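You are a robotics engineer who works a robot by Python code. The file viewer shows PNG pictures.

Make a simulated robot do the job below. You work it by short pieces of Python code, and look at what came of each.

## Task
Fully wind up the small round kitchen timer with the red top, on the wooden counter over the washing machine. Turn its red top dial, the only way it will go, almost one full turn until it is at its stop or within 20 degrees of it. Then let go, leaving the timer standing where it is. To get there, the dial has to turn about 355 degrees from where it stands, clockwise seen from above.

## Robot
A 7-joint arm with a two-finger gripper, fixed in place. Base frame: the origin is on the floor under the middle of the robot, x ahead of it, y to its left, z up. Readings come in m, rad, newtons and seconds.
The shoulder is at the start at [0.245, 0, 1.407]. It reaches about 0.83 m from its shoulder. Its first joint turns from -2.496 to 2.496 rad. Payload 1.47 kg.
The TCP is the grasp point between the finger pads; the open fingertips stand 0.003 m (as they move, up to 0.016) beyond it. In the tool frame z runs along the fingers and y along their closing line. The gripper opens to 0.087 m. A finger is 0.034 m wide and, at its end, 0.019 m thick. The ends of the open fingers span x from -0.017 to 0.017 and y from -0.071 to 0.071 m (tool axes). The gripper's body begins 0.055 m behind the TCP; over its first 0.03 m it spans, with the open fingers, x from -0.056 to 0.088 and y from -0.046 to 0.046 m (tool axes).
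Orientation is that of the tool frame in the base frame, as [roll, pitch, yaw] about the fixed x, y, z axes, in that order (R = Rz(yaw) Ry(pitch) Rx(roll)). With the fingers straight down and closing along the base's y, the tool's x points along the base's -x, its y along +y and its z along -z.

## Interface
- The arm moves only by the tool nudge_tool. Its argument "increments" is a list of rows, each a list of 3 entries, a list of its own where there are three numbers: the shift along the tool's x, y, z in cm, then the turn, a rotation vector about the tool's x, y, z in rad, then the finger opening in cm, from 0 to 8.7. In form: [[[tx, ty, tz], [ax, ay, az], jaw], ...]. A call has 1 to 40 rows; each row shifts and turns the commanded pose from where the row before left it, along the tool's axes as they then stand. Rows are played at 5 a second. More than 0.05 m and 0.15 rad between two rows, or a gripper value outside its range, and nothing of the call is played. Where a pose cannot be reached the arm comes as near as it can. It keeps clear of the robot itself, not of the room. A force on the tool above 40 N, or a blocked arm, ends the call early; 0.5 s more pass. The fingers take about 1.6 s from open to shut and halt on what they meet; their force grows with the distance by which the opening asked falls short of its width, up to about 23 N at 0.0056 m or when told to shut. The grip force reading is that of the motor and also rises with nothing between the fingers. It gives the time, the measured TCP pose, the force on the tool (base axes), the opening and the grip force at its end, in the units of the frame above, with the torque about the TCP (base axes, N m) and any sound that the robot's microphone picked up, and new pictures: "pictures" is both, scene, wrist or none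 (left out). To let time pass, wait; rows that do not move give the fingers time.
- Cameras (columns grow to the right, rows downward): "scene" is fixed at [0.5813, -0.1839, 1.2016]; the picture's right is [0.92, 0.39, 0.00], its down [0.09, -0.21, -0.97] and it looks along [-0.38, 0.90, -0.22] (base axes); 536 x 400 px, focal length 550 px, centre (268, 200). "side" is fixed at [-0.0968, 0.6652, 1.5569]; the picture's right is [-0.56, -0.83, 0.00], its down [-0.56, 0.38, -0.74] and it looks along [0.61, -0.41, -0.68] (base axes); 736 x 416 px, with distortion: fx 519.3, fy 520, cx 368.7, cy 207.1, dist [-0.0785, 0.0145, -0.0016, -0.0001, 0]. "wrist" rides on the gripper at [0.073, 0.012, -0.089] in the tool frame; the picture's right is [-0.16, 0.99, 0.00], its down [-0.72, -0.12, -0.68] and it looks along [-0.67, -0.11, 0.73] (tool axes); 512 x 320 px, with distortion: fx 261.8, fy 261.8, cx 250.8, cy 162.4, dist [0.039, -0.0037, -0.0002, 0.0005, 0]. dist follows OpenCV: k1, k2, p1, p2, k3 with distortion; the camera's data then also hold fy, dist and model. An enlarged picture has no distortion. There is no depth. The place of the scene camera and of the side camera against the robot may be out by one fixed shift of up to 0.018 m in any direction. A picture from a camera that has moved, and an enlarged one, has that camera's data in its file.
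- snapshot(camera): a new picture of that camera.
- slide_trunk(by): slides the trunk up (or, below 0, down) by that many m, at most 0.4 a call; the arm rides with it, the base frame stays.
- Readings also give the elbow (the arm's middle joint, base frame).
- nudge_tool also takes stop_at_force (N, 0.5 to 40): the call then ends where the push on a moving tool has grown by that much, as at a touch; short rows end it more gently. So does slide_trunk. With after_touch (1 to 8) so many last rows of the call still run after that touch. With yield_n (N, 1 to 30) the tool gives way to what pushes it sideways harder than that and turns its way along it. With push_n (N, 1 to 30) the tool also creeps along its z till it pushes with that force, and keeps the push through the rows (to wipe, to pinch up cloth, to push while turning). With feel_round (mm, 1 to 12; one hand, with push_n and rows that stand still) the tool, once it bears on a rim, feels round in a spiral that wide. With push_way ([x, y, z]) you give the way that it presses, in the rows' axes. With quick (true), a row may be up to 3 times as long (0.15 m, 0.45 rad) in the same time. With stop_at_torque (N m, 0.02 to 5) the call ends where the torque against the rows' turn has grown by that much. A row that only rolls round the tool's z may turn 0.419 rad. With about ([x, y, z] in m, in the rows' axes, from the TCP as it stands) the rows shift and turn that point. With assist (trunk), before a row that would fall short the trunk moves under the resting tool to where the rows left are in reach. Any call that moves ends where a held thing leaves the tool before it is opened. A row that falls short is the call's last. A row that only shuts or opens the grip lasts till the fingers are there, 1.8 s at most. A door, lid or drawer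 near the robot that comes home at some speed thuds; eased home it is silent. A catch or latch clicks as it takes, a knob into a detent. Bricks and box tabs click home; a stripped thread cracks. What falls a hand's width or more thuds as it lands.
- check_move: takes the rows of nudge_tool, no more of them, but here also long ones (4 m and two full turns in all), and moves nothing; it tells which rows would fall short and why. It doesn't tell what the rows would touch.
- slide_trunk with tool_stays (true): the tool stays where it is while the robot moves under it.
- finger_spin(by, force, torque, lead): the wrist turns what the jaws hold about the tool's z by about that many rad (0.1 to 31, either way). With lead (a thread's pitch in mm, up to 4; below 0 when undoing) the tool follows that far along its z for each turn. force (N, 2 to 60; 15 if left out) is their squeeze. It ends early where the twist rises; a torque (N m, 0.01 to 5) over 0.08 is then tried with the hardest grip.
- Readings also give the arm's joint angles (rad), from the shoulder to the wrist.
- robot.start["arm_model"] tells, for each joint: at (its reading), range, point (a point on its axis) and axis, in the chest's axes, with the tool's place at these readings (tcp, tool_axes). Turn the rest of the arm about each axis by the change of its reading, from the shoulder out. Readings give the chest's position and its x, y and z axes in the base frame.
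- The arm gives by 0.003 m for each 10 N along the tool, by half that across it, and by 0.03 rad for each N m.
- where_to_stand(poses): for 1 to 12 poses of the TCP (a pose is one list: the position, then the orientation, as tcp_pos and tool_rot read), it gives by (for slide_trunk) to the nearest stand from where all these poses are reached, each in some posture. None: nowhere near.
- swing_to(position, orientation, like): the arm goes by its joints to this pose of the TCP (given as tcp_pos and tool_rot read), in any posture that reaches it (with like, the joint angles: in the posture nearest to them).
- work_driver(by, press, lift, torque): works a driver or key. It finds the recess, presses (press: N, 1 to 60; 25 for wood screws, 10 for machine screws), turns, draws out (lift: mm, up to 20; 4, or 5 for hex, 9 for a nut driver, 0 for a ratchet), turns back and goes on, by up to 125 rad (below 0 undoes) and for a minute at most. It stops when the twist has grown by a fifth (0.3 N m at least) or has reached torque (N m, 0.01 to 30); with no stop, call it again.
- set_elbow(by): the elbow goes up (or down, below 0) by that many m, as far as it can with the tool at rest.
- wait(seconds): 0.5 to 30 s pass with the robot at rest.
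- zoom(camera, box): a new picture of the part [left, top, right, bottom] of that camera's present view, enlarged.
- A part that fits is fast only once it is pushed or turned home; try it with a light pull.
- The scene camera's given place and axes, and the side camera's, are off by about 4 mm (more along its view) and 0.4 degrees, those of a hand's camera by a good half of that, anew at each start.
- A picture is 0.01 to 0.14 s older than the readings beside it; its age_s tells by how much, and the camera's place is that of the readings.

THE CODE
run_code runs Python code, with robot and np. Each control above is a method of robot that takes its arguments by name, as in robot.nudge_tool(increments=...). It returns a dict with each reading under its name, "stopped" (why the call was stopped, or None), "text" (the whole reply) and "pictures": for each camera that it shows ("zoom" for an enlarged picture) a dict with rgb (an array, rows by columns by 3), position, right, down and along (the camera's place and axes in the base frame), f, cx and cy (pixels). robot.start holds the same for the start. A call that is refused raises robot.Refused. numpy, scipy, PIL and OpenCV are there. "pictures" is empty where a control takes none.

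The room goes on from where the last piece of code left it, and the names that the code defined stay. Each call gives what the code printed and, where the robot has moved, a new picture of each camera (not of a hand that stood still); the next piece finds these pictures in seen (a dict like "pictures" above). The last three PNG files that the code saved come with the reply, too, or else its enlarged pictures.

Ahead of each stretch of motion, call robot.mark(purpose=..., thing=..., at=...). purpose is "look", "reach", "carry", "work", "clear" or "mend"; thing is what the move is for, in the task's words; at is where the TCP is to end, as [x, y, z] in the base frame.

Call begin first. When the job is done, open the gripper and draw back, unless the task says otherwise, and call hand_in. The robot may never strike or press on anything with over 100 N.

Request:
begin()

```text
The code runs in /workdir/runs/start0.
time_s: 0.0
tcp_pos: [0.0871, 0.4236, 1.1315]
tool_rot: [-3.141, -0.002, 3.14]
wrist_force: [-0.2, -0.5, -0.4]
torque: [-0.02, 0.02, -0.02]
finger_gap: 0.0869
grasp_force: 0.0
joint angles: [-1.124, 0.569, -0.524, 0.106, 0.134, -0.686, 2.232]
elbow: [0.1858, 0.2971, 1.3207]
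trunk travel left (down, up): [-0.697, 0.543]
chest position: [0.0011, -0.0, 1.3211]
chest axes: [[1.0, 0.0004, 0.0], [-0.0004, 1.0, 0.0], [0.0, 0.0, 1.0]]
at 0 s; pictures: scene, wrist, side
```

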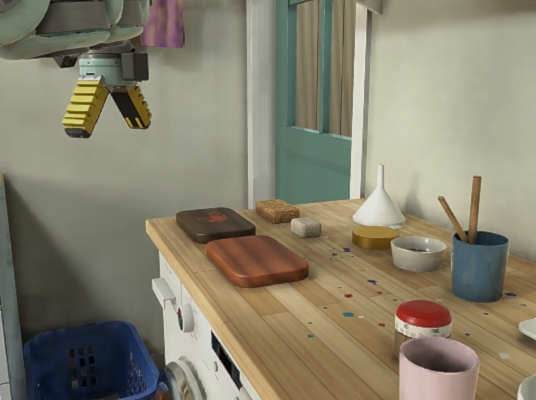

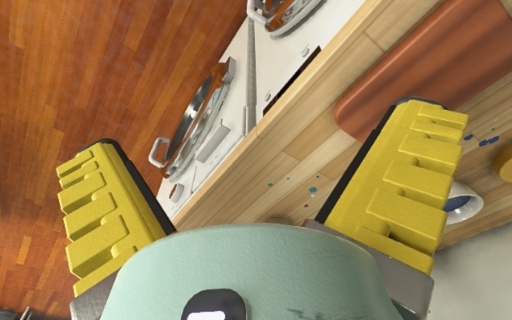

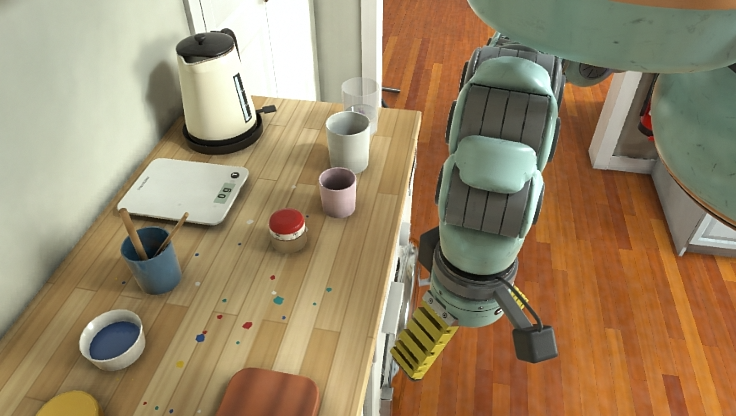

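```python
print(robot.start.keys())
print(robot.start['arm_model'])
for k,v in robot.start['pictures'].items(): print(k,{a:b for a,b in v.items() if a!='rgb'})
z1=robot.zoom(camera='scene',box=[378,285,468,375])
z2=robot.zoom(camera='side',box=[248,195,328,265])
for z in (z1,z2): print({a:b for a,b in z['pictures']['zoom'].items() if a!='rgb'}, z['pictures']['zoom']['rgb'].shape)
print(z1['text'])
```

```text
dict_keys(['stopped', 'text', 'time_s', 'tcp_pos', 'tool_rot', 'wrist_force', 'torque', 'finger_gap', 'grasp_force', 'joint angles', 'elbow', 'trunk travel left (down, up)', 'chest position', 'chest axes', 'pictures', 'arm_model'])
{'at': [-1.12364, 0.56915, -0.52325, 0.10629, 0.13509, -0.68661, 2.23193], 'range': [[-2.46091, 2.46091], [-0.41888, 0.64577], [-0.62832, 0.62832], [-0.29671, 0.64577], [-2.86234, 2.86234], [-0.68068, 0.68068], [-3.00197, 3.00197]], 'point': [[0.245, 0.0, 0.085], [0.2744, 0.0613, -0.0592], [0.2908, 0.1497, -0.0473], [0.1847, 0.2974, -0.0054], [0.1594, 0.3302, 0.0167], [0.0868, 0.4237, -0.0061], [0.0868, 0.4237, -0.0661]], 'axis': [[0.0, 0.0, -1.0], [2.705, -1.2972, 0.0], [0.118, 0.246, -1.9813], [3.2886, 2.2275, 0.4725], [-0.5402, 0.6977, 0.4705], [2.3714, 1.8375, -0.0022], [-0.001, 0.0001, -1.0]], 'slides': [False, False, False, False, False, False, False], 'tcp': [0.0866, 0.4237, -0.1885], 'tool_axes': [[-1.0, 0.0019, 0.001], [0.0019, 1.0, 0.0001], [-0.001, 0.0001, -1.0]]}
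scene {'position': array([ 0.5813, -0.1839,  1.2016]), 'right': array([0.9226, 0.3858, 0.    ]), 'down': array([ 0.0861, -0.2058, -0.9748]), 'along': array([-0.3761,  0.8993, -0.2231]), 'f': 549.5, 'cx': 268.0, 'cy': 200.0, 'age_s': 0.055}
wrist {'position': array([0.0145, 0.4359, 1.2221]), 'right': array([ 1.582e-01,  9.874e-01, -1.000e-04]), 'down': array([ 0.7259, -0.1161,  0.6779]), 'along': array([ 0.6693, -0.1073, -0.7351]), 'f': 261.8, 'cx': 250.8, 'cy': 162.4, 'fy': 261.8, 'dist': array([ 0.039 , -0.0037, -0.0002,  0.0005,  0.    ]), 'model': 'radial', 'age_s': 0.037}
side {'position': array([-0.0968,  0.6652,  1.5569]), 'right': array([-0.564 , -0.8258,  0.    ]), 'down': array([-0.5594,  0.382 , -0.7356]), 'along': array([ 0.6075, -0.4149, -0.6774]), 'f': 519.3, 'cx': 368.7, 'cy': 207.1, 'fy': 520.0, 'dist': array([-0.0785,  0.0145, -0.0016, -0.0001,  0.    ]), 'model': 'radial', 'age_s': 0.089}
{'position': array([ 0.5813, -0.1839,  1.2016]), 'right': array([0.9226, 0.3858, 0.    ]), 'down': array([ 0.0861, -0.2058, -0.9748]), 'along': array([-0.3761,  0.8993, -0.2231]), 'f': 2442.2, 'cx': -420.9, 'cy': -377.8, 'age_s': 0.055} (400, 536, 3)
{'position': array([-0.0968,  0.6652,  1.5569]), 'right': array([-0.564 , -0.8258,  0.    ]), 'down': array([-0.5594,  0.382 , -0.7356]), 'along': array([ 0.6075, -0.4149, -0.6774]), 'f': 3075.0, 'cx': 847.9, 'cy': 71.4, 'age_s': 0.089} (416, 736, 3)
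4.44 times; it has an f, cx and cy of its own
at 0 s; pictures: 002_zoom.png, 003_zoom.png
```

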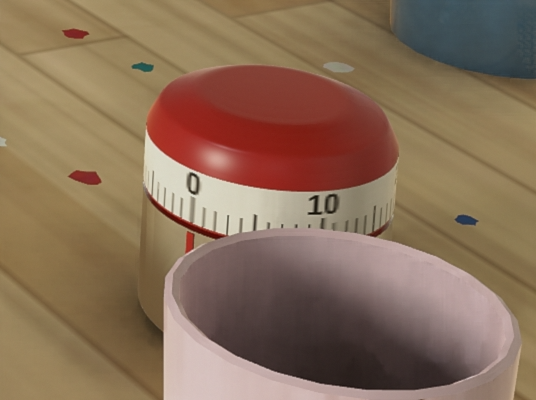

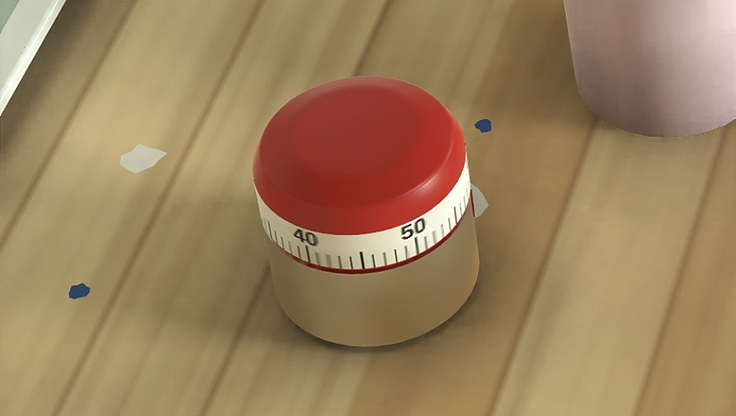

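```python
import cv2
from PIL import Image, ImageDraw
from scipy.spatial.transform import Rotation as Rot
from scipy.optimize import least_squares
Z1=z1['pictures']['zoom'];Z2=z2['pictures']['zoom']
P0=robot.start['pictures']
def ray(c,u,v):
    fy=c.get('fy',c['f'])
    if 'dist' in c:
        K=np.array([[c['f'],0,c['cx']],[0,fy,c['cy']],[0,0,1]])
        x,y=cv2.undistortPoints(np.array([[[u,v]]],float),K,np.array(c['dist'])).ravel()
    else: x,y=(u-c['cx'])/c['f'],(v-c['cy'])/fy
    d=c['along']+x*c['right']+y*c['down']
    return np.array(c['position']),d/np.linalg.norm(d)
def proj(c,P):
    P=np.atleast_2d(P)-c['position']
    Q=np.stack([P@c['right'],P@c['down'],P@c['along']],1)
    fy=c.get('fy',c['f'])
    K=np.array([[c['f'],0,c['cx']],[0,fy,c['cy']],[0,0,1]])
    return cv2.projectPoints(Q,np.zeros(3),np.zeros(3),K,np.array(c.get('dist',np.zeros(5))))[0].reshape(-1,2)
def tri(*rs):
    A=np.zeros((3,3));b=np.zeros(3)
    for o,d in rs:
        M=np.eye(3)-np.outer(d,d);A+=M;b+=M@o
    p=np.linalg.solve(A,b)
    return p,[np.linalg.norm(np.cross(p-o,d)) for o,d in rs]
def onz(c,u,v,z):
    o,d=ray(c,u,v);return o+d*(z-o[2])/d[2]
print('top',tri(ray(Z1,277,95),ray(Z2,358,130)))
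print('white spot',tri(ray(Z1,338,67),ray(Z2,142,158)))
print('blue spot',tri(ray(Z1,466,220),ray(Z2,79,291)))
print('blue spot2',tri(ray(Z1,466,220),ray(Z2,484,125)))
print('pink cup top',tri(ray(P0['scene'],439,354),ray(P0['side'],337,179)))
print('blue cup top',tri(ray(P0['scene'],481,238),ray(P0['side'],146,244)))
print('teal spot',tri(ray(P0['scene'],347.5,314),ray(P0['side'],279,300)))
for k in P0: Image.fromarray(P0[k]['rgb']).resize((P0[k]['rgb'].shape[1]*2,P0[k]['rgb'].shape[0]*2),Image.LANCZOS).save(k+'.png')
```

```text
top (array([0.51871075, 0.42013416, 0.94226227]), [np.float64(0.0038253372592249708), np.float64(0.0038253372592252713)])
white spot (array([0.53589039, 0.47410245, 0.93724214]), [np.float64(0.005484235208330353), np.float64(0.005484235208330535)])
blue spot (array([0.56481417, 0.49790563, 0.88044884]), [np.float64(0.0037382395615754302), np.float64(0.0037382395615753296)])
blue spot2 (array([0.55043326, 0.3792941 , 0.91993699]), [np.float64(0.02574254221275557), np.float64(0.025742542212755654)])
pink cup top (array([0.54652996, 0.29883304, 0.95030616]), [np.float64(0.002886293650117139), np.float64(0.0028862936501172793)])
blue cup top (array([0.56807631, 0.64359684, 0.96544317]), [np.float64(0.004859384968027033), np.float64(0.004859384968027022)])
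teal spot (array([0.41086068, 0.49704451, 0.88211343]), [np.float64(0.00307643718036453), np.float64(0.003076437180364576)])
at 0 s; pictures: scene.png, wrist.png, side.png
```

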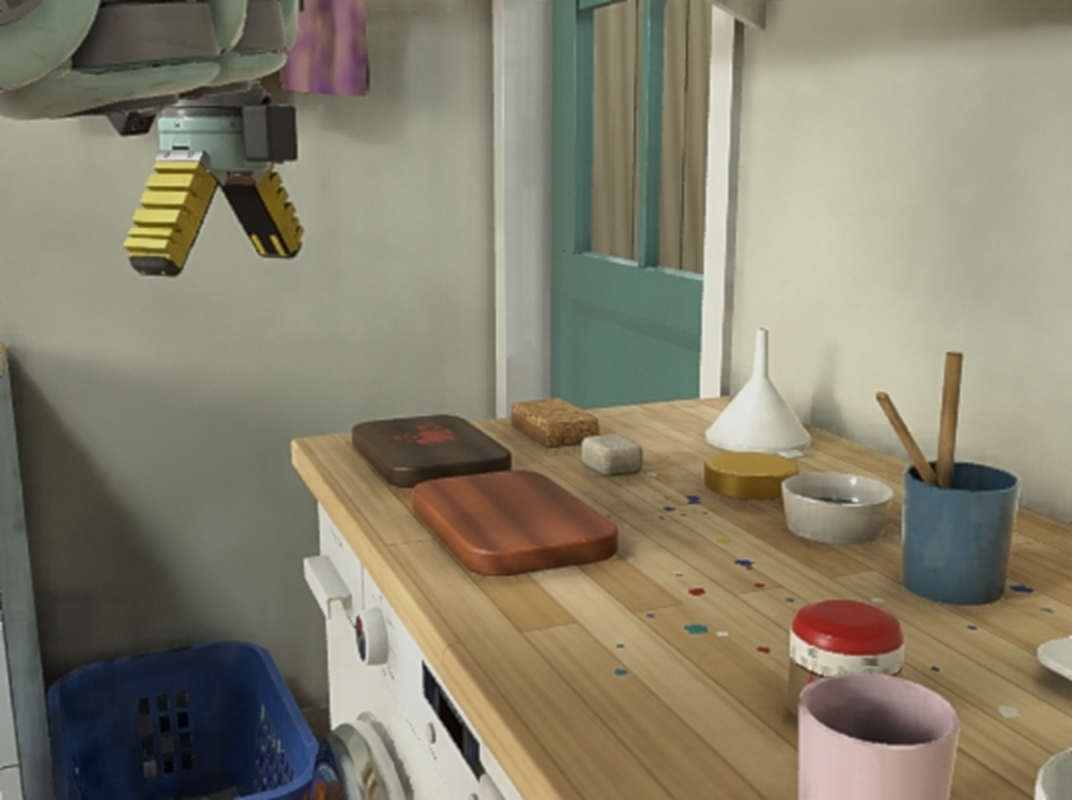

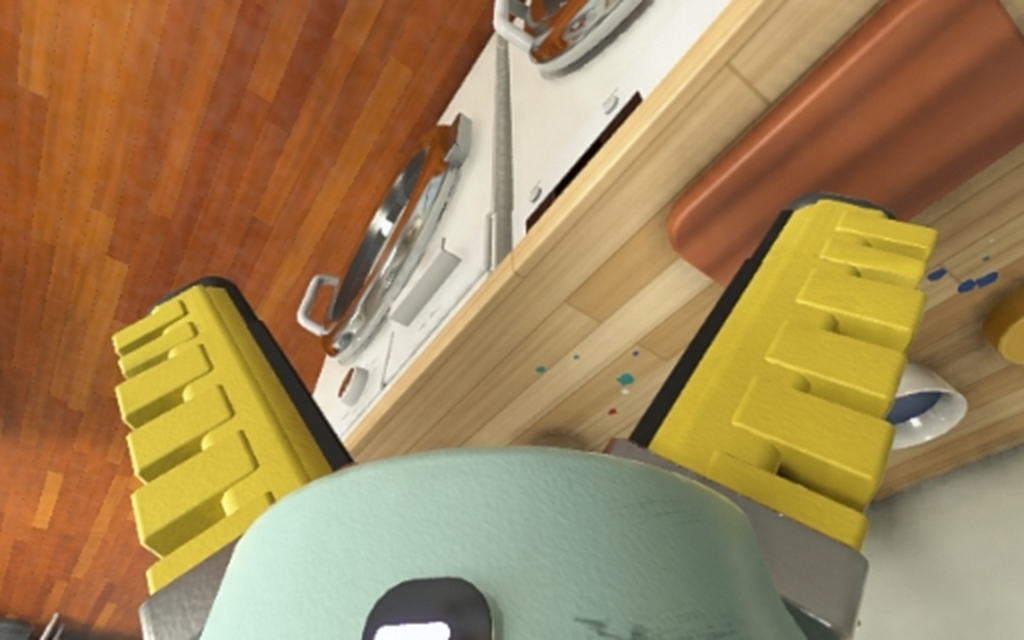

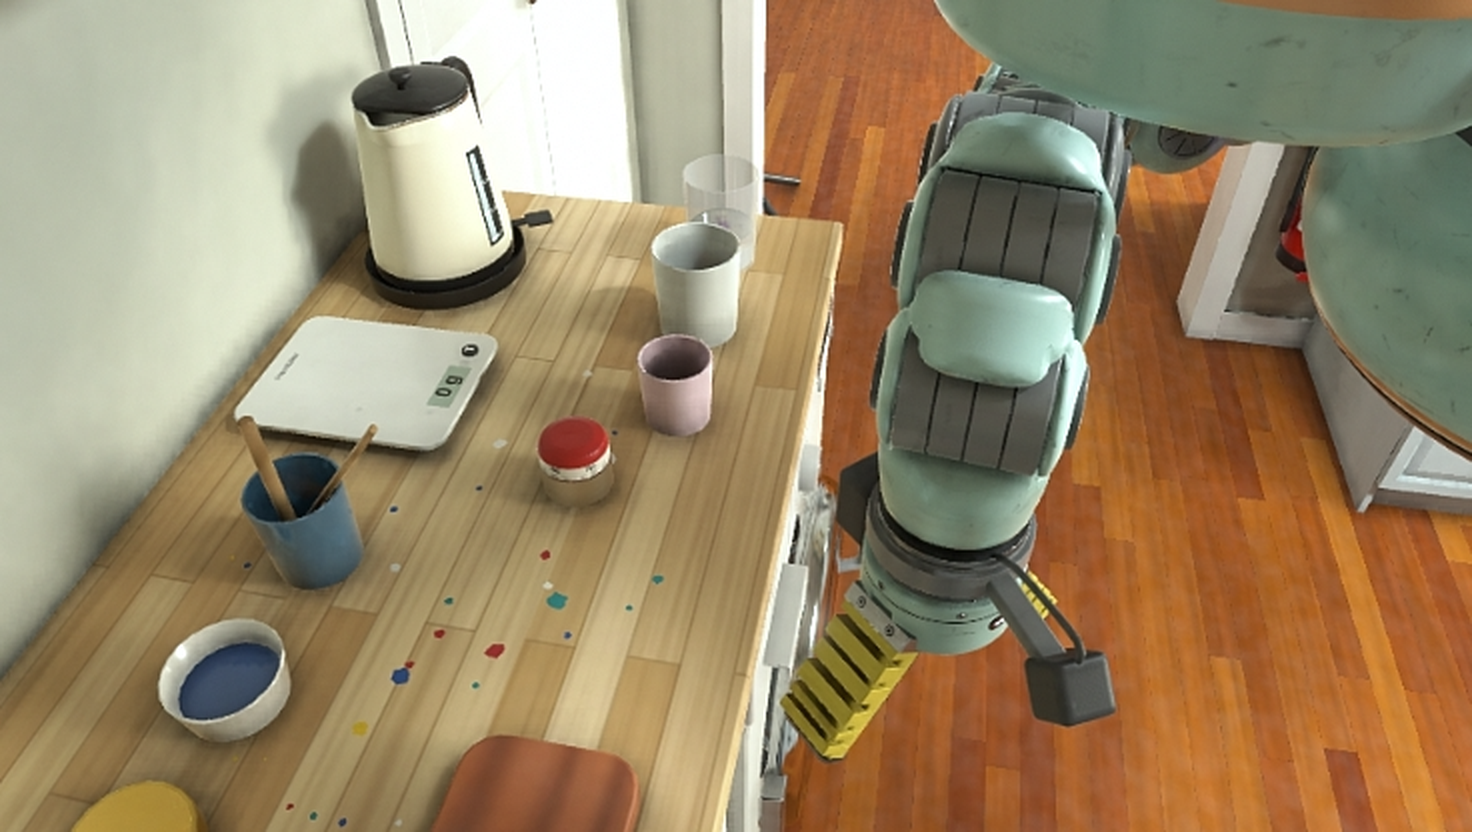

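```python
g1=robot.zoom(camera='scene',box=[50,45,170,145])['pictures']['zoom']
g2=robot.zoom(camera='wrist',box=[255,160,335,220])['pictures']['zoom']
g3=robot.zoom(camera='side',box=[380,270,570,395])['pictures']['zoom']
am=robot.start['arm_model']
def fk(q,chest=None):
    R=np.eye(3);t=np.zeros(3)
    pts=[]
    for i in range(7):
        ax=np.array(am['axis'][i]);p=np.array(am['point'][i])
        Ri=Rot.from_rotvec(ax*(q[i]-am['at'][i])).as_matrix()
        pts.append(R@p+t)
        t=R@(p-Ri@p)+t;R=R@Ri
    c=np.array(robot.start['chest position'] if chest is None else chest)
    return R@np.array(am['tcp'])+t+c, R@np.array(am['tool_axes']).T, np.array(pts)+c
print(fk(am['at']))
for yaw in np.radians([0,45,90,135,180,-135,-90,-45]):
    r=robot.where_to_stand(poses=[[0.519,0.42,0.925,np.pi,0,yaw],[0.519,0.42,1.02,np.pi,0,yaw]])
    print(round(yaw,2),r['text'])
```

```text
(array([0.0877, 0.4237, 1.1326]), array([[-1.0e+00,  1.9e-03, -1.0e-03],
       [ 1.9e-03,  1.0e+00,  1.0e-04],
       [ 1.0e-03,  1.0e-04, -1.0e+00]]), array([[0.2461, 0.    , 1.4061],
       [0.2755, 0.0613, 1.2619],
       [0.2919, 0.1497, 1.2738],
       [0.1858, 0.2974, 1.3157],
       [0.1605, 0.3302, 1.3378],
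       [0.0879, 0.4237, 1.315 ],
       [0.0879, 0.4237, 1.255 ]]))
0.0 by: -0.1
0.79 by: -0.1
1.57 by: -0.1
2.36 by: -0.1
3.14 by: -0.1
-2.36 by: -0.1
-1.57 by: -0.1
-0.79 by: -0.1
at 0 s; pictures: scene, wrist, side, 004_zoom.png, 005_zoom.png, 006_zoom.png
```

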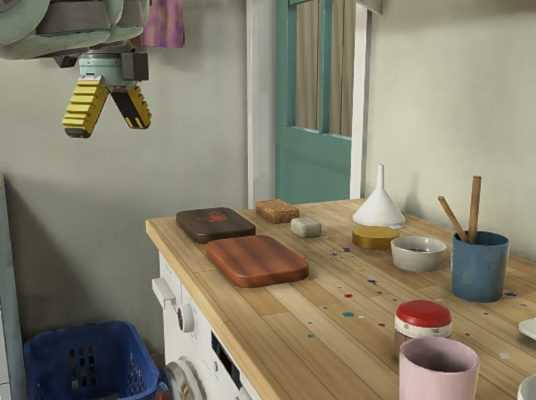

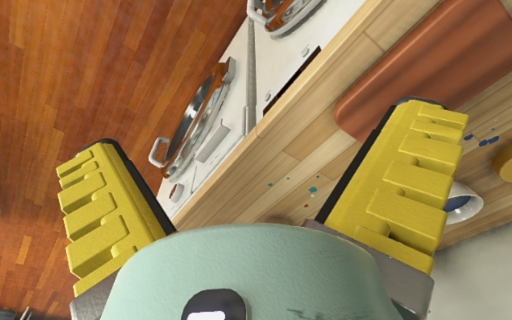

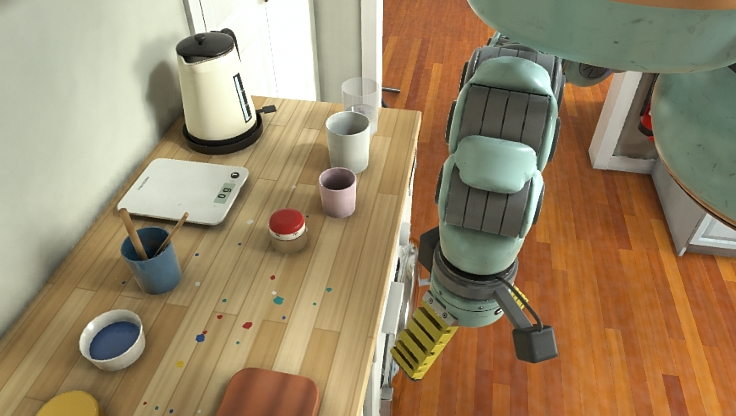

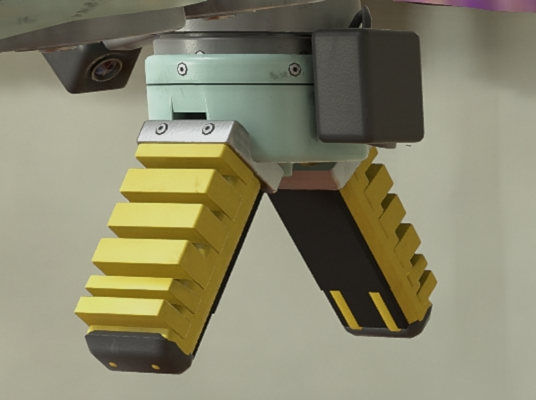

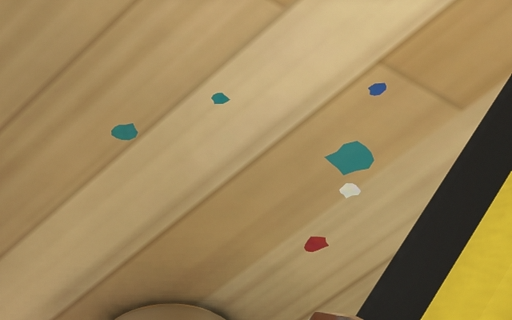

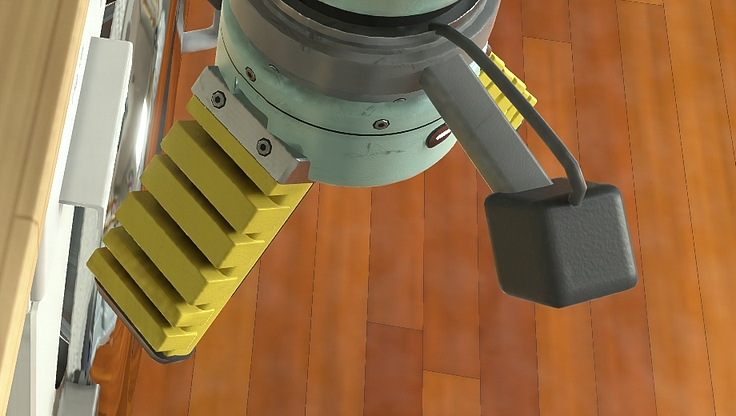

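```python
def pose(r): return np.array(r['tcp_pos']),Rot.from_euler('xyz',r['tool_rot']).as_matrix()
p0,R0=pose(robot.start)
W=P0['wrist']
def ontoolx(c,u,v,x,p,R):
    o,d=ray(c,u,v);o=R.T@(o-p);d=R.T@d
    return o+d*(x-o[0])/d[0]
for uv in [(352,462),(262,325),(232,283),(630,440),(750,260),(785,213)]:
    print(uv,ontoolx(W,uv[0]/2,uv[1]/2,0.016,p0,R0).round(4))
s1=robot.zoom(camera='scene',box=[300,290,400,350])['pictures']['zoom']
s2=robot.zoom(camera='side',box=[255,268,345,328])['pictures']['zoom']
im=Image.fromarray(g1['rgb']).copy();d=ImageDraw.Draw(im)
for x in(-.017,.017):
  for y in(-.071,-.0435,.0435,.071):
    u,v=proj(g1,p0+R0@[x,y,0.0])[0];d.ellipse([u-2,v-2,u+2,v+2],fill='red')
im.save('a.png');Image.fromarray(s1['rgb']).save('b.png');Image.fromarray(s2['rgb']).save('c.png')
```

```text
(352, 462) [ 0.016  -0.0169 -0.0517]
(262, 325) [ 0.016  -0.0404 -0.021 ]
(232, 283) [ 0.016  -0.0518 -0.0066]
(630, 440) [ 0.016   0.0193 -0.0522]
(750, 260) [ 0.016   0.0444 -0.0197]
(785, 213) [ 0.016   0.0542 -0.0077]
at 0 s; pictures: a.png, b.png, c.png
```

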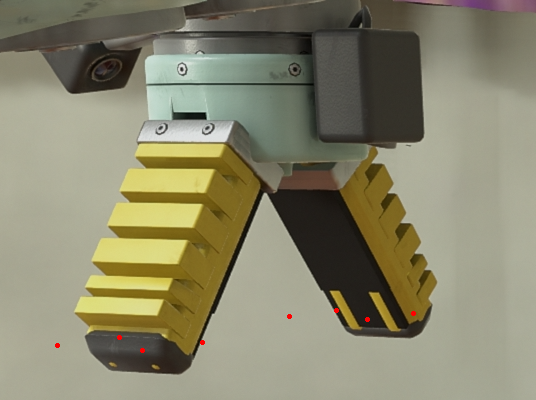

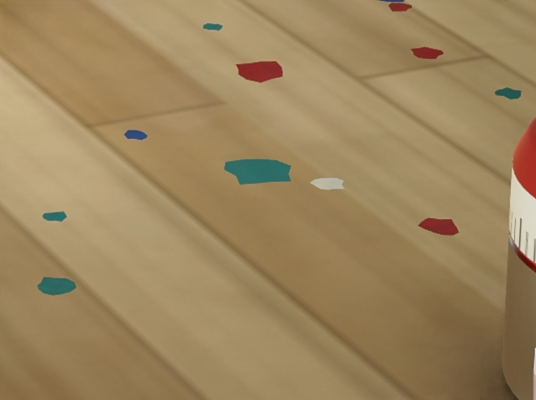

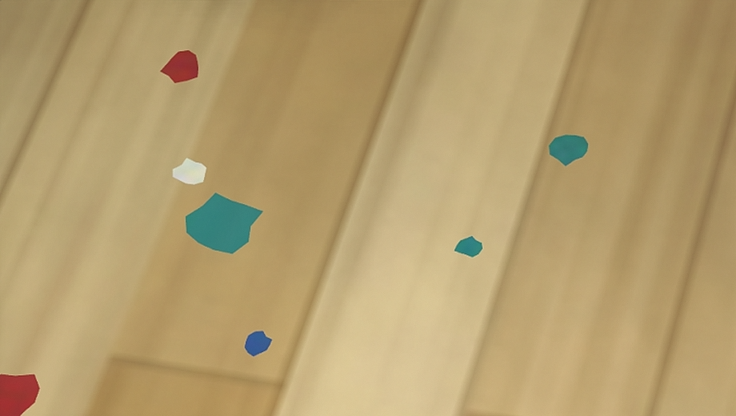

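```python
spots={'t1':((56,286),(568,148),(124,131)),'t2':((55,216),(469,246.5),(220,98)),'b':((135.5,134.5),(258,343),(377,89)),
'T':((258,171),(222,223),(351,157)),'w':((327.5,183.5),(190,171.5),(350,190)),'r':((439,226.5),(181,66.5),(316,243.5))}
def adj(c,dp,dr):
    c=dict(c);R=Rot.from_rotvec(dr).as_matrix();c['position']=c['position']+dp
    for k in('right','down','along'):c[k]=R@c[k]
    return c
def res(x):
    sh=x[:3];cs=[(sh+x[3:6],x[6:9]),(sh+x[9:12],x[12:15]),(x[15:18],x[18:21])]
    r=[sh/0.01,x[3:6]/.003,x[6:9]/.005,x[9:12]/.003,x[12:15]/.005,x[15:18]/.0015,x[18:21]/.003]
    zc=x[21];top=x[22:25]
    for i,(k,o) in enumerate(spots.items()):
        P=np.r_[x[25+2*i:27+2*i],zc]
        for c,a,uv in zip((s1,s2,g2),cs,o): r.append((proj(adj(c,*a),P)[0]-uv)/1.5)
    r.append((proj(adj(Z1,*cs[0]),top)[0]-(277,95))/2);r.append((proj(adj(Z2,*cs[1]),top)[0]-(358,130))/2)
    # finger ends
    r.append((proj(adj(g1,*cs[0]),p0+R0@[0,-.062,0.001])[0]-(143,370))/5)
    r.append((proj(adj(g1,*cs[0]),p0+R0@[0,.062,0.001])[0]-(388,334))/5)
    r.append((proj(adj(g3,*cs[1]),p0+R0@[0,.070,-0.004])[0]-(125,324))/6)
    return np.concatenate(r)
x0=np.r_[np.zeros(21),.88,.519,.42,.942,np.tile([.41,.49],6)]
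S=least_squares(res,x0);x=S.x;print(S.cost,x[:25].round(4))
cs=[(x[:3]+x[3:6],x[6:9]),(x[:3]+x[9:12],x[12:15])]
A1=adj(Z1,*cs[0]);A2=adj(Z2,*cs[1]);top=x[22:25].copy();zc=x[21]
print('pink',tri(ray(adj(P0['scene'],*cs[0]),439,354),ray(adj(P0['side'],*cs[1]),337,179)))
th=np.linspace(0,2*np.pi,721)
def circ(c,r,z): return np.stack([c[0]+r*np.cos(th),c[1]+r*np.sin(th),z+0*th],1)
def cd(cam,c,r,z,pts):
    U=proj(cam,circ(c,r,z)).astype(np.float32)
    return np.array([cv2.pointPolygonTest(U,(float(a),float(b)),True) for a,b in pts])
sh1=[(146,128),(160,150),(193,171),(250,187),(310,191),(360,185),(390,170),(398,155)]
sh2=[(253,172),(262,200),(290,223),(345,235),(400,226),(445,198),(463,170),(467,150)]
lo1=[(146,190),(165,210),(192,225),(220,233),(380,230)]
lo2=[(272,240),(300,260),(345,270),(400,262),(440,240),(465,210)]
f=lambda y:np.r_[cd(A1,y[:2],y[2],y[3],sh1),cd(A2,y[:2],y[2],y[3],sh2),cd(A1,y[:2],y[2],y[4],lo1),cd(A2,y[:2],y[2],y[4],lo2)]
S2=least_squares(f,[top[0],top[1],.031,top[2]-.011,top[2]-.026],diff_step=1e-4);print(S2.x.round(4),S2.fun.round(1))
lo,hi=np.array(am['range']).T
def ik(p,R,q0,dz,fix=None):
    ch=np.array(robot.start['chest position'])+[0,0,dz]
    def e(q):
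        a,b,_=fk(q,ch)
        r=[(a-p)*100,Rot.from_matrix(b@R.T).as_rotvec()[:2]*10,(q-q0)*1e-3]
        if fix is not None:r.append([(q[2]-fix)*10])
        r[1]=(b[:,2]-R[:,2])*10
        return np.concatenate(r)
    s=least_squares(e,np.clip(q0,lo+1e-3,hi-1e-3),bounds=(lo,hi));return s.x,s.cost,fk(s.x,ch)
for dz in(-.05,-.1,-.15,-.2):
  for q3 in(-.5,-.25,0,.25,.5):
    q,c,(a,b,pts)=ik(np.r_[top[:2],.935],R0,np.array(am['at']),dz,q3)
    print(dz,q.round(2),round(c,3),'yaw',round(Rot.from_matrix(b).as_euler('xyz')[2],2),pts[3].round(2))
```

```text
5.819162714343181 [-5.500e-03 -3.200e-03  8.000e-03 -1.000e-03  1.400e-03 -1.300e-03
 -1.300e-03  4.000e-04  2.200e-03  5.000e-04 -1.600e-03  2.000e-03
 -7.000e-04 -3.300e-03  1.400e-03  0.000e+00 -7.000e-04  8.000e-04
 -8.000e-04 -2.100e-03 -1.200e-03  8.908e-01  5.137e-01  4.146e-01
  9.522e-01]
pink (array([0.54161954, 0.29326236, 0.96065619]), [np.float64(0.0004955217803052594), np.float64(0.0004955217803052933)])
[0.5132 0.4153 0.031  0.9405 0.9262] [-0.8 -0.3 -1.3 -0.6  0.6  0.3  0.6  0.8 -0.2 -0.6 -0.1  0.6  0.4  0.7
  0.6 -0.7 -1.2 -1.  -0.9  1.1 -1.  -0.7 -0.2  0.4  1.1  1.8  0.8]
-0.05 [-0.41  0.37 -0.43  0.16 -0.36 -0.59 -2.89] 0.932 yaw 0.85 [0.43 0.26 1.15]
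-0.05 [-0.64  0.4  -0.24  0.15 -0.17 -0.61 -2.63] 0.048 yaw 0.54 [0.43 0.27 1.15]
-0.05 [-0.95  0.41 -0.    0.15  0.   -0.61 -2.97] 0.006 yaw 0.78 [0.42 0.29 1.15]
-0.05 [-1.21  0.4   0.21  0.16  0.16 -0.6  -2.71] 0.41 yaw 0.43 [0.4  0.28 1.15]
-0.05 [-1.4   0.38  0.36  0.16  0.33 -0.58  0.96] 2.578 yaw 3.01 [0.39 0.27 1.15]
-0.1 [-0.38  0.42 -0.44  0.16 -0.29 -0.65 -2.85] 0.538 yaw 0.83 [0.43 0.26 1.13]
-0.1 [-0.62  0.46 -0.25  0.12 -0.09 -0.63  2.23] 0.0 yaw 1.99 [0.44 0.28 1.15]
-0.1 [-0.95  0.49 -0.    0.07  0.   -0.58  2.23] 0.0 yaw 1.86 [0.43 0.29 1.17]
-0.1 [-1.24  0.44  0.22  0.16  0.12 -0.65 -2.96] 0.161 yaw 0.67 [0.4  0.29 1.13]
-0.1 [-1.43  0.42  0.38  0.17  0.27 -0.63 -2.54] 1.916 yaw 0.21 [0.39 0.27 1.12]
-0.15 [-0.37  0.47 -0.45  0.16 -0.16 -0.68 -2.81] 0.491 yaw 0.84 [0.44 0.25 1.11]
-0.15 [-0.61  0.52 -0.25  0.09 -0.   -0.64  2.23] 0.0 yaw 2.02 [0.44 0.27 1.14]
-0.15 [-0.95  0.54 -0.    0.05  0.   -0.61  2.23] 0.0 yaw 1.86 [0.42 0.29 1.16]
-0.15 [-1.25  0.49  0.23  0.15  0.06 -0.68 -3.  ] 0.124 yaw 0.69 [0.4  0.29 1.12]
-0.15 [-1.44  0.47  0.38  0.18  0.19 -0.67 -2.6 ] 1.818 yaw 0.24 [0.39 0.27 1.1 ]
-0.2 [-0.35  0.54 -0.43  0.13  0.03 -0.68 -2.75] 0.809 yaw 0.84 [0.45 0.25 1.1 ]
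-0.2 [-0.6   0.56 -0.24  0.1   0.06 -0.68 -2.85] 0.015 yaw 0.83 [0.44 0.27 1.12]
-0.2 [-0.95  0.57 -0.    0.08  0.   -0.67  2.23] 0.0 yaw 1.86 [0.42 0.28 1.13]
-0.2 [-1.25  0.55  0.22  0.11 -0.02 -0.68  3.  ] 0.277 yaw 0.95 [0.4  0.29 1.11]
-0.2 [-1.45  0.53  0.37  0.15  0.05 -0.68  3.  ] 2.256 yaw 0.88 [0.38 0.28 1.1 ]
at 0 s; pictures: none, as the robot has not moved
```

```python
C=S2.x[:2].copy()
def Rdown(yaw): return Rot.from_euler('xyz',[np.pi,0,yaw]).as_matrix()
def rows_from(p,R,way):
    rows=[]
    for q,Q,j in way:
        rows.append([(R.T@(q-p)*100).tolist(),Rot.from_matrix(R.T@Q).as_rotvec().tolist(),float(j)]);p,R=np.array(q),Q
    return rows
def line(p,y,q,y2,n,j): return [(p+(np.array(q)-p)*s,Rdown(y+(y2-y)*s),j) for s in np.arange(1,n+1)/n]
for Y in (6.9,7.05,7.15,7.3):
    H=np.r_[C,1.11];G=np.r_[C,1.037]
    way=line(p0,np.pi,H,Y,14,8.7)+line(H,Y,G,Y,2,8.7)+line(G,Y,G,Y-5.6,14,8.7)+line(G,Y-5.6,G,Y-6.3,7,8.7)
    print(Y,robot.check_move(increments=rows_from(p0,R0,way))['text'])
```

```text
6.9 would fall short: row 3, 4, 5, 6, 7, 8, 9, 34, 35, 36, 37 (row 3: joint 3, 6 at its end (1 is at the shoulder); short by 0.012 m and 0.122 rad; another posture of the arm reaches the last pose; with assist the robot looks for a place from which the rows are in reach)
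7.05 would fall short: row 3, 4, 5, 6, 7, 8, 9, 36, 37 (row 3: joint 3, 6 at its end (1 is at the shoulder); short by 0.012 m and 0.122 rad; another posture of the arm reaches the last pose; with assist the robot looks for a place from which the rows are in reach)
7.15 would fall short: row 3, 4, 5, 6, 7, 8, 9, 37 (row 3: joint 3, 6 at its end (1 is at the shoulder); short by 0.012 m and 0.14 rad; another posture of the arm reaches the last pose; with assist the robot looks for a place from which the rows are in reach)
7.3 would fall short: row 3, 4, 5, 6, 7, 8, 9 (row 3: joint 3, 6 at its end (1 is at the shoulder); short by 0.012 m and 0.14 rad; another posture of the arm reaches the last pose; with assist the robot looks for a place from which the rows are in reach)
at 0 s; pictures: scene, wrist, side
```

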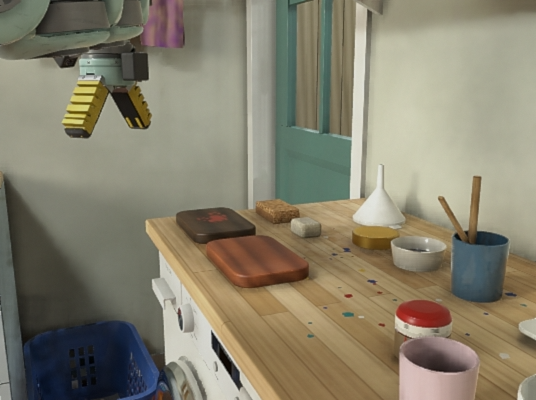

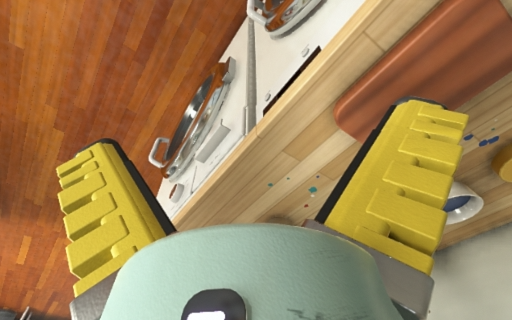

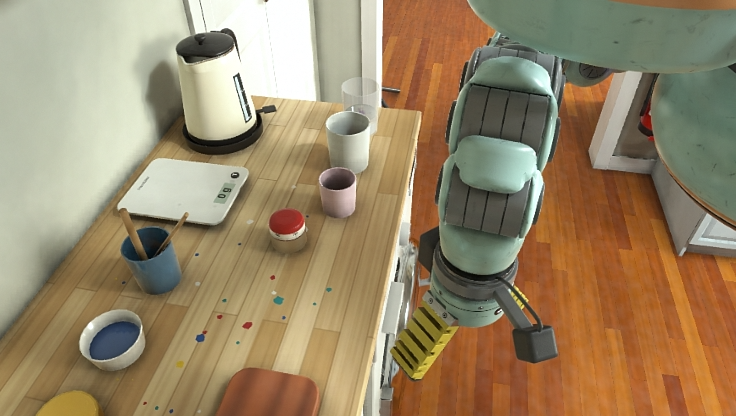

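```python
SH=np.array([0.2461,0.0])
def arc(p,y,q,y2,n,j):
    a=p[:2]-SH;b=np.array(q[:2])-SH
    r0,r1=np.linalg.norm(a),np.linalg.norm(b);h0,h1=np.arctan2(a[1],a[0]),np.arctan2(b[1],b[0])
    out=[]
    for s in np.arange(1,n+1)/n:
        e=0.5*s+0.5*(3*s*s-2*s**3)
        r=r0+(r1-r0)*(1-(1-e)**2);h=h0+(h1-h0)*e
        out.append((np.r_[SH+r*np.array([np.cos(h),np.sin(h)]),p[2]+(q[2]-p[2])*e],Rdown(y+(y2-y)*s),j))
    return out
for Y in (7.2,7.27,7.35):
    H=np.r_[C,1.095];G=np.r_[C,1.037]
    way=arc(p0,np.pi,H,Y,14,8.7)+line(H,Y,G,Y,2,8.7)+line(G,Y,G,Y-5.6,14,8.7)+line(G,Y-5.6,G,Y-6.6,10,8.7)
    print(Y,robot.check_move(increments=rows_from(p0,R0,way))['text'])
Sd=adj(P0['side'],*cs[1])
for uv in[(420,112),(390,270),(362,415),(270,372)]:print(onz(Sd,*uv,zc).round(3))
```

```text
7.2 would fall short: row 37, 38, 39, 40 (row 37: joint 7 at its end (1 is at the shoulder); short by 0.001 m and 0.087 rad; another posture of the arm reaches the last pose; with assist the robot looks for a place from which the rows are in reach)
7.27 would fall short: row 38, 39, 40 (row 38: joint 7 at its end (1 is at the shoulder); short by 0.001 m and 0.105 rad; another posture of the arm reaches the last pose; with assist the robot looks for a place from which the rows are in reach)
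7.35 would fall short: row 15, 16, 39, 40 (row 15: joint 7 at its end (1 is at the shoulder); short by 0.024 m and 0.035 rad; another posture of the arm reaches the last pose; with assist the robot looks for a place from which the rows are in reach)
[ 0.721 -0.049  0.891]
[0.358 0.305 0.891]
[0.17  0.487 0.891]
[0.298 0.561 0.891]
at 0 s; pictures: scene, wrist, side
```

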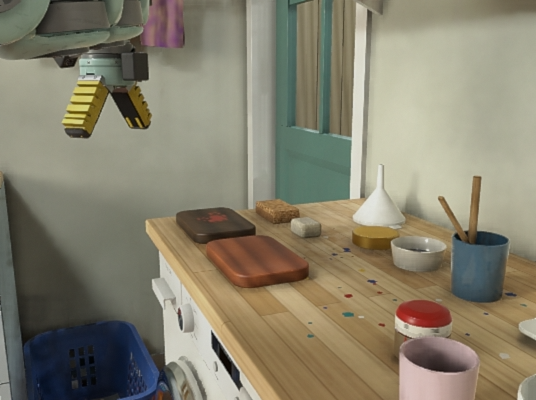

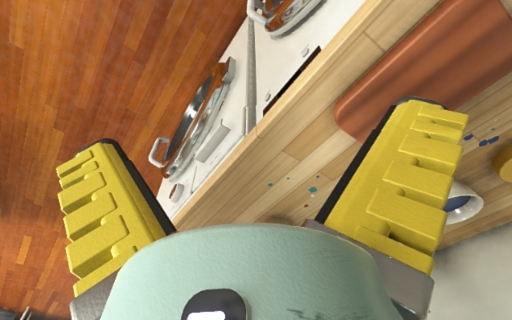

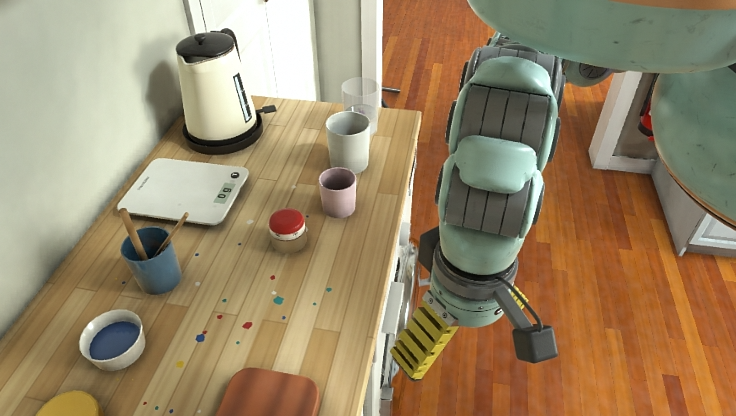

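```python
Y=7.25;H=np.r_[C,0.993]
robot.mark(purpose='reach',thing='red top dial of the kitchen timer',at=[float(C[0]),float(C[1]),0.938])
r=robot.slide_trunk(by=-0.1);print(r['text'])
p,R=pose(r)
rows=rows_from(p,R,arc(p,np.pi,H,Y,28,8.7))
ck=robot.check_move(increments=rows);print(ck['text'])
if 'short' not in ck['text']:
    r=robot.nudge_tool(increments=rows);print(r['text'])
```

```text
time_s: 2.3
tcp_pos: [0.0866, 0.424, 1.0341]
tool_rot: [-3.141, -0.002, 3.14]
wrist_force: [-0.4, -0.1, -0.2]
torque: [0.02, 0.0, 0.0]
finger_gap: 0.0869
grasp_force: 0.0
joint angles: [-1.121, 0.574, -0.524, 0.101, 0.147, -0.682, 2.234]
elbow: [0.187, 0.2967, 1.2162]
trunk travel left (down, up): [-0.597, 0.643]
chest position: [0.0008, -0.0013, 1.2225]
chest axes: [[1.0, 0.0, 0.0], [0.0, 1.0, 0.0], [0.0, 0.0, 1.0]]
every row is in reach
time_s: 8.2
tcp_pos: [0.5137, 0.4153, 0.9946]
tool_rot: [3.14, -0.002, 0.975]
wrist_force: [0.3, 0.9, 0.1]
torque: [-0.01, 0.0, 0.01]
finger_gap: 0.0869
grasp_force: 0.0
joint angles: [-0.567, 0.576, -0.288, 0.026, 0.087, -0.602, -2.958]
elbow: [0.4505, 0.2668, 1.21]
joints allow a turn about the tool's z of: [5.934, 0.0]
trunk travel left (down, up): [-0.597, 0.643]
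chest position: [0.0008, -0.0013, 1.2225]
chest axes: [[1.0, 0.0, 0.0], [0.0, 1.0, 0.0], [0.0, 0.0, 1.0]]
at 8 s; pictures: scene, wrist, side
```

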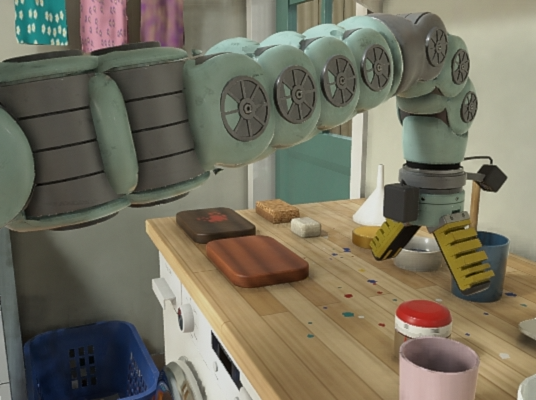

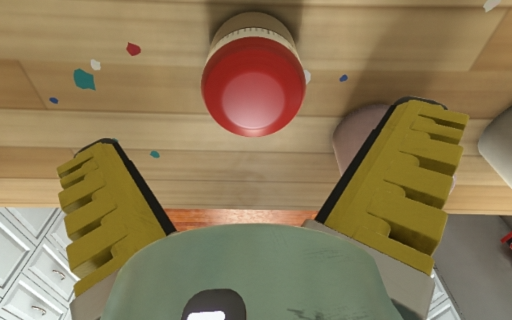

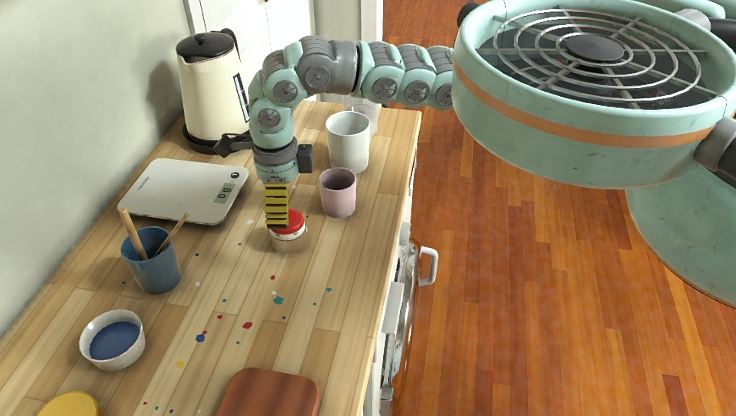

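```python
ph,Rh=pose(r)
w1=robot.zoom(camera='wrist',box=[185,5,325,145])['pictures']['zoom']
h1=robot.zoom(camera='scene',box=[360,200,510,350])['pictures']['zoom']
h2=robot.zoom(camera='side',box=[240,170,330,260])['pictures']['zoom']
Wh=seen['wrist']
def show(c,cam,name,extra=()):
    im=Image.fromarray(c['rgb']).resize((c['rgb'].shape[1]*2,c['rgb'].shape[0]*2),Image.LANCZOS);d=ImageDraw.Draw(im)
    for z in (.9405,.9262):
        for u,v in proj(cam,circ(C,.031,z))[::12]*2:d.ellipse([u-1,v-1,u+1,v+1],fill='cyan')
    for P in extra:
        u,v=proj(cam,P)[0]*2;d.ellipse([u-2,v-2,u+2,v+2],fill='magenta')
    im.save(name)
ex=[ph+Rh@[a,b,c] for a in(-.017,.017) for b,c in((-.071,-.012),(.071,-.012),(-.055,0.0),(.055,0.0))]
show(w1,w1,'a.png');show(h1,adj(h1,*cs[0]),'b.png',ex);show(h2,adj(h2,*cs[1]),'c.png',ex)
```

```text
at 8 s; pictures: a.png, b.png, c.png
```

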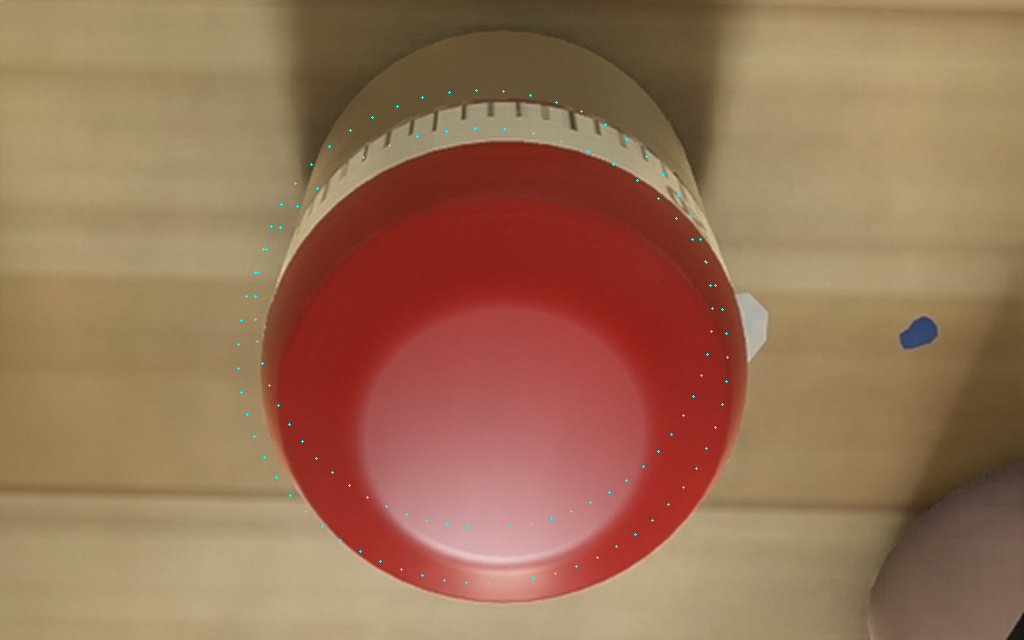

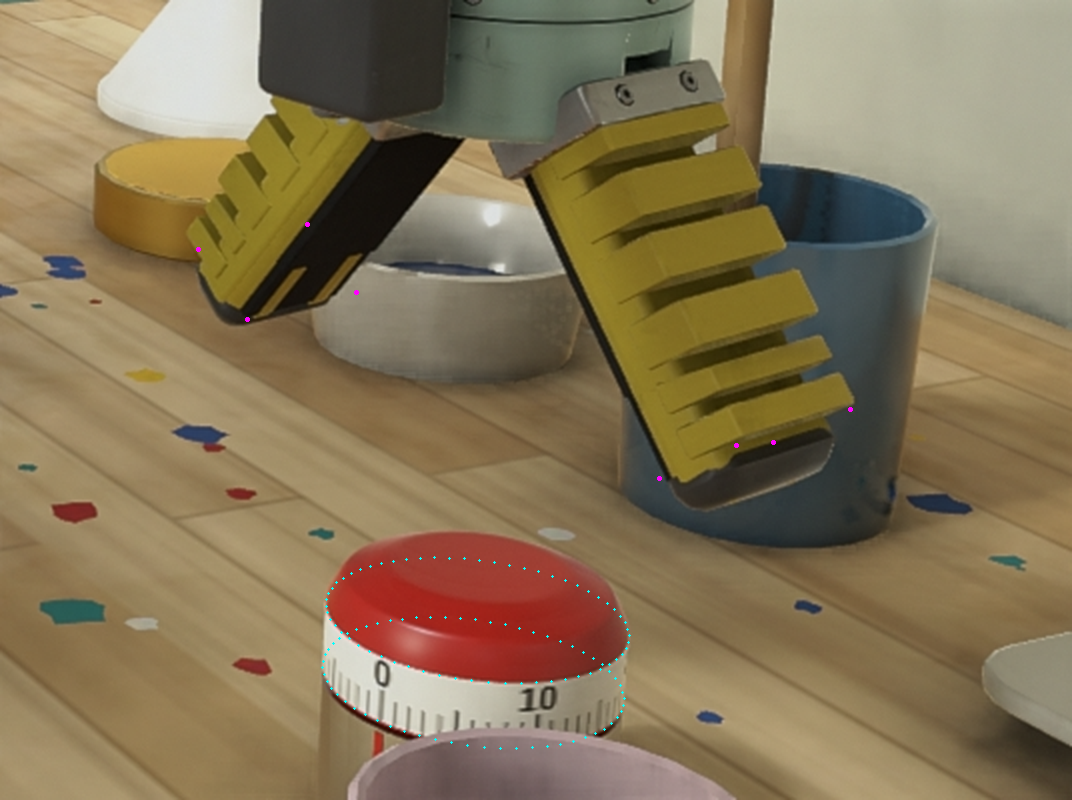

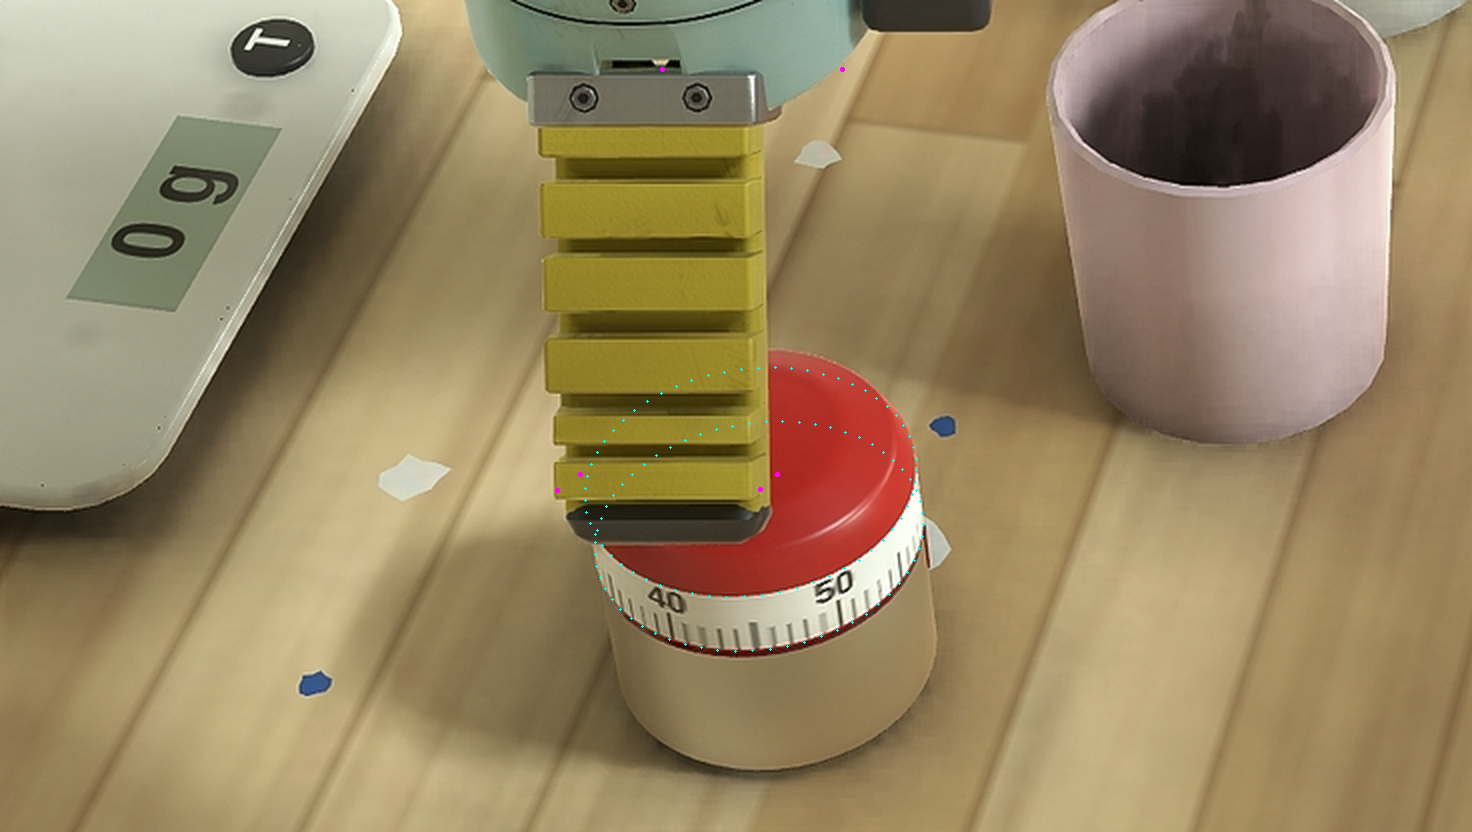

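```python
wl=robot.zoom(camera='wrist',box=[45,125,165,215])['pictures']['zoom']
wr=robot.zoom(camera='wrist',box=[360,85,480,175])['pictures']['zoom']
ws=robot.zoom(camera='wrist',box=[40,30,180,170])['pictures']['zoom']
```

```text
at 8 s; pictures: 034_zoom.png, 035_zoom.png, 036_zoom.png
```

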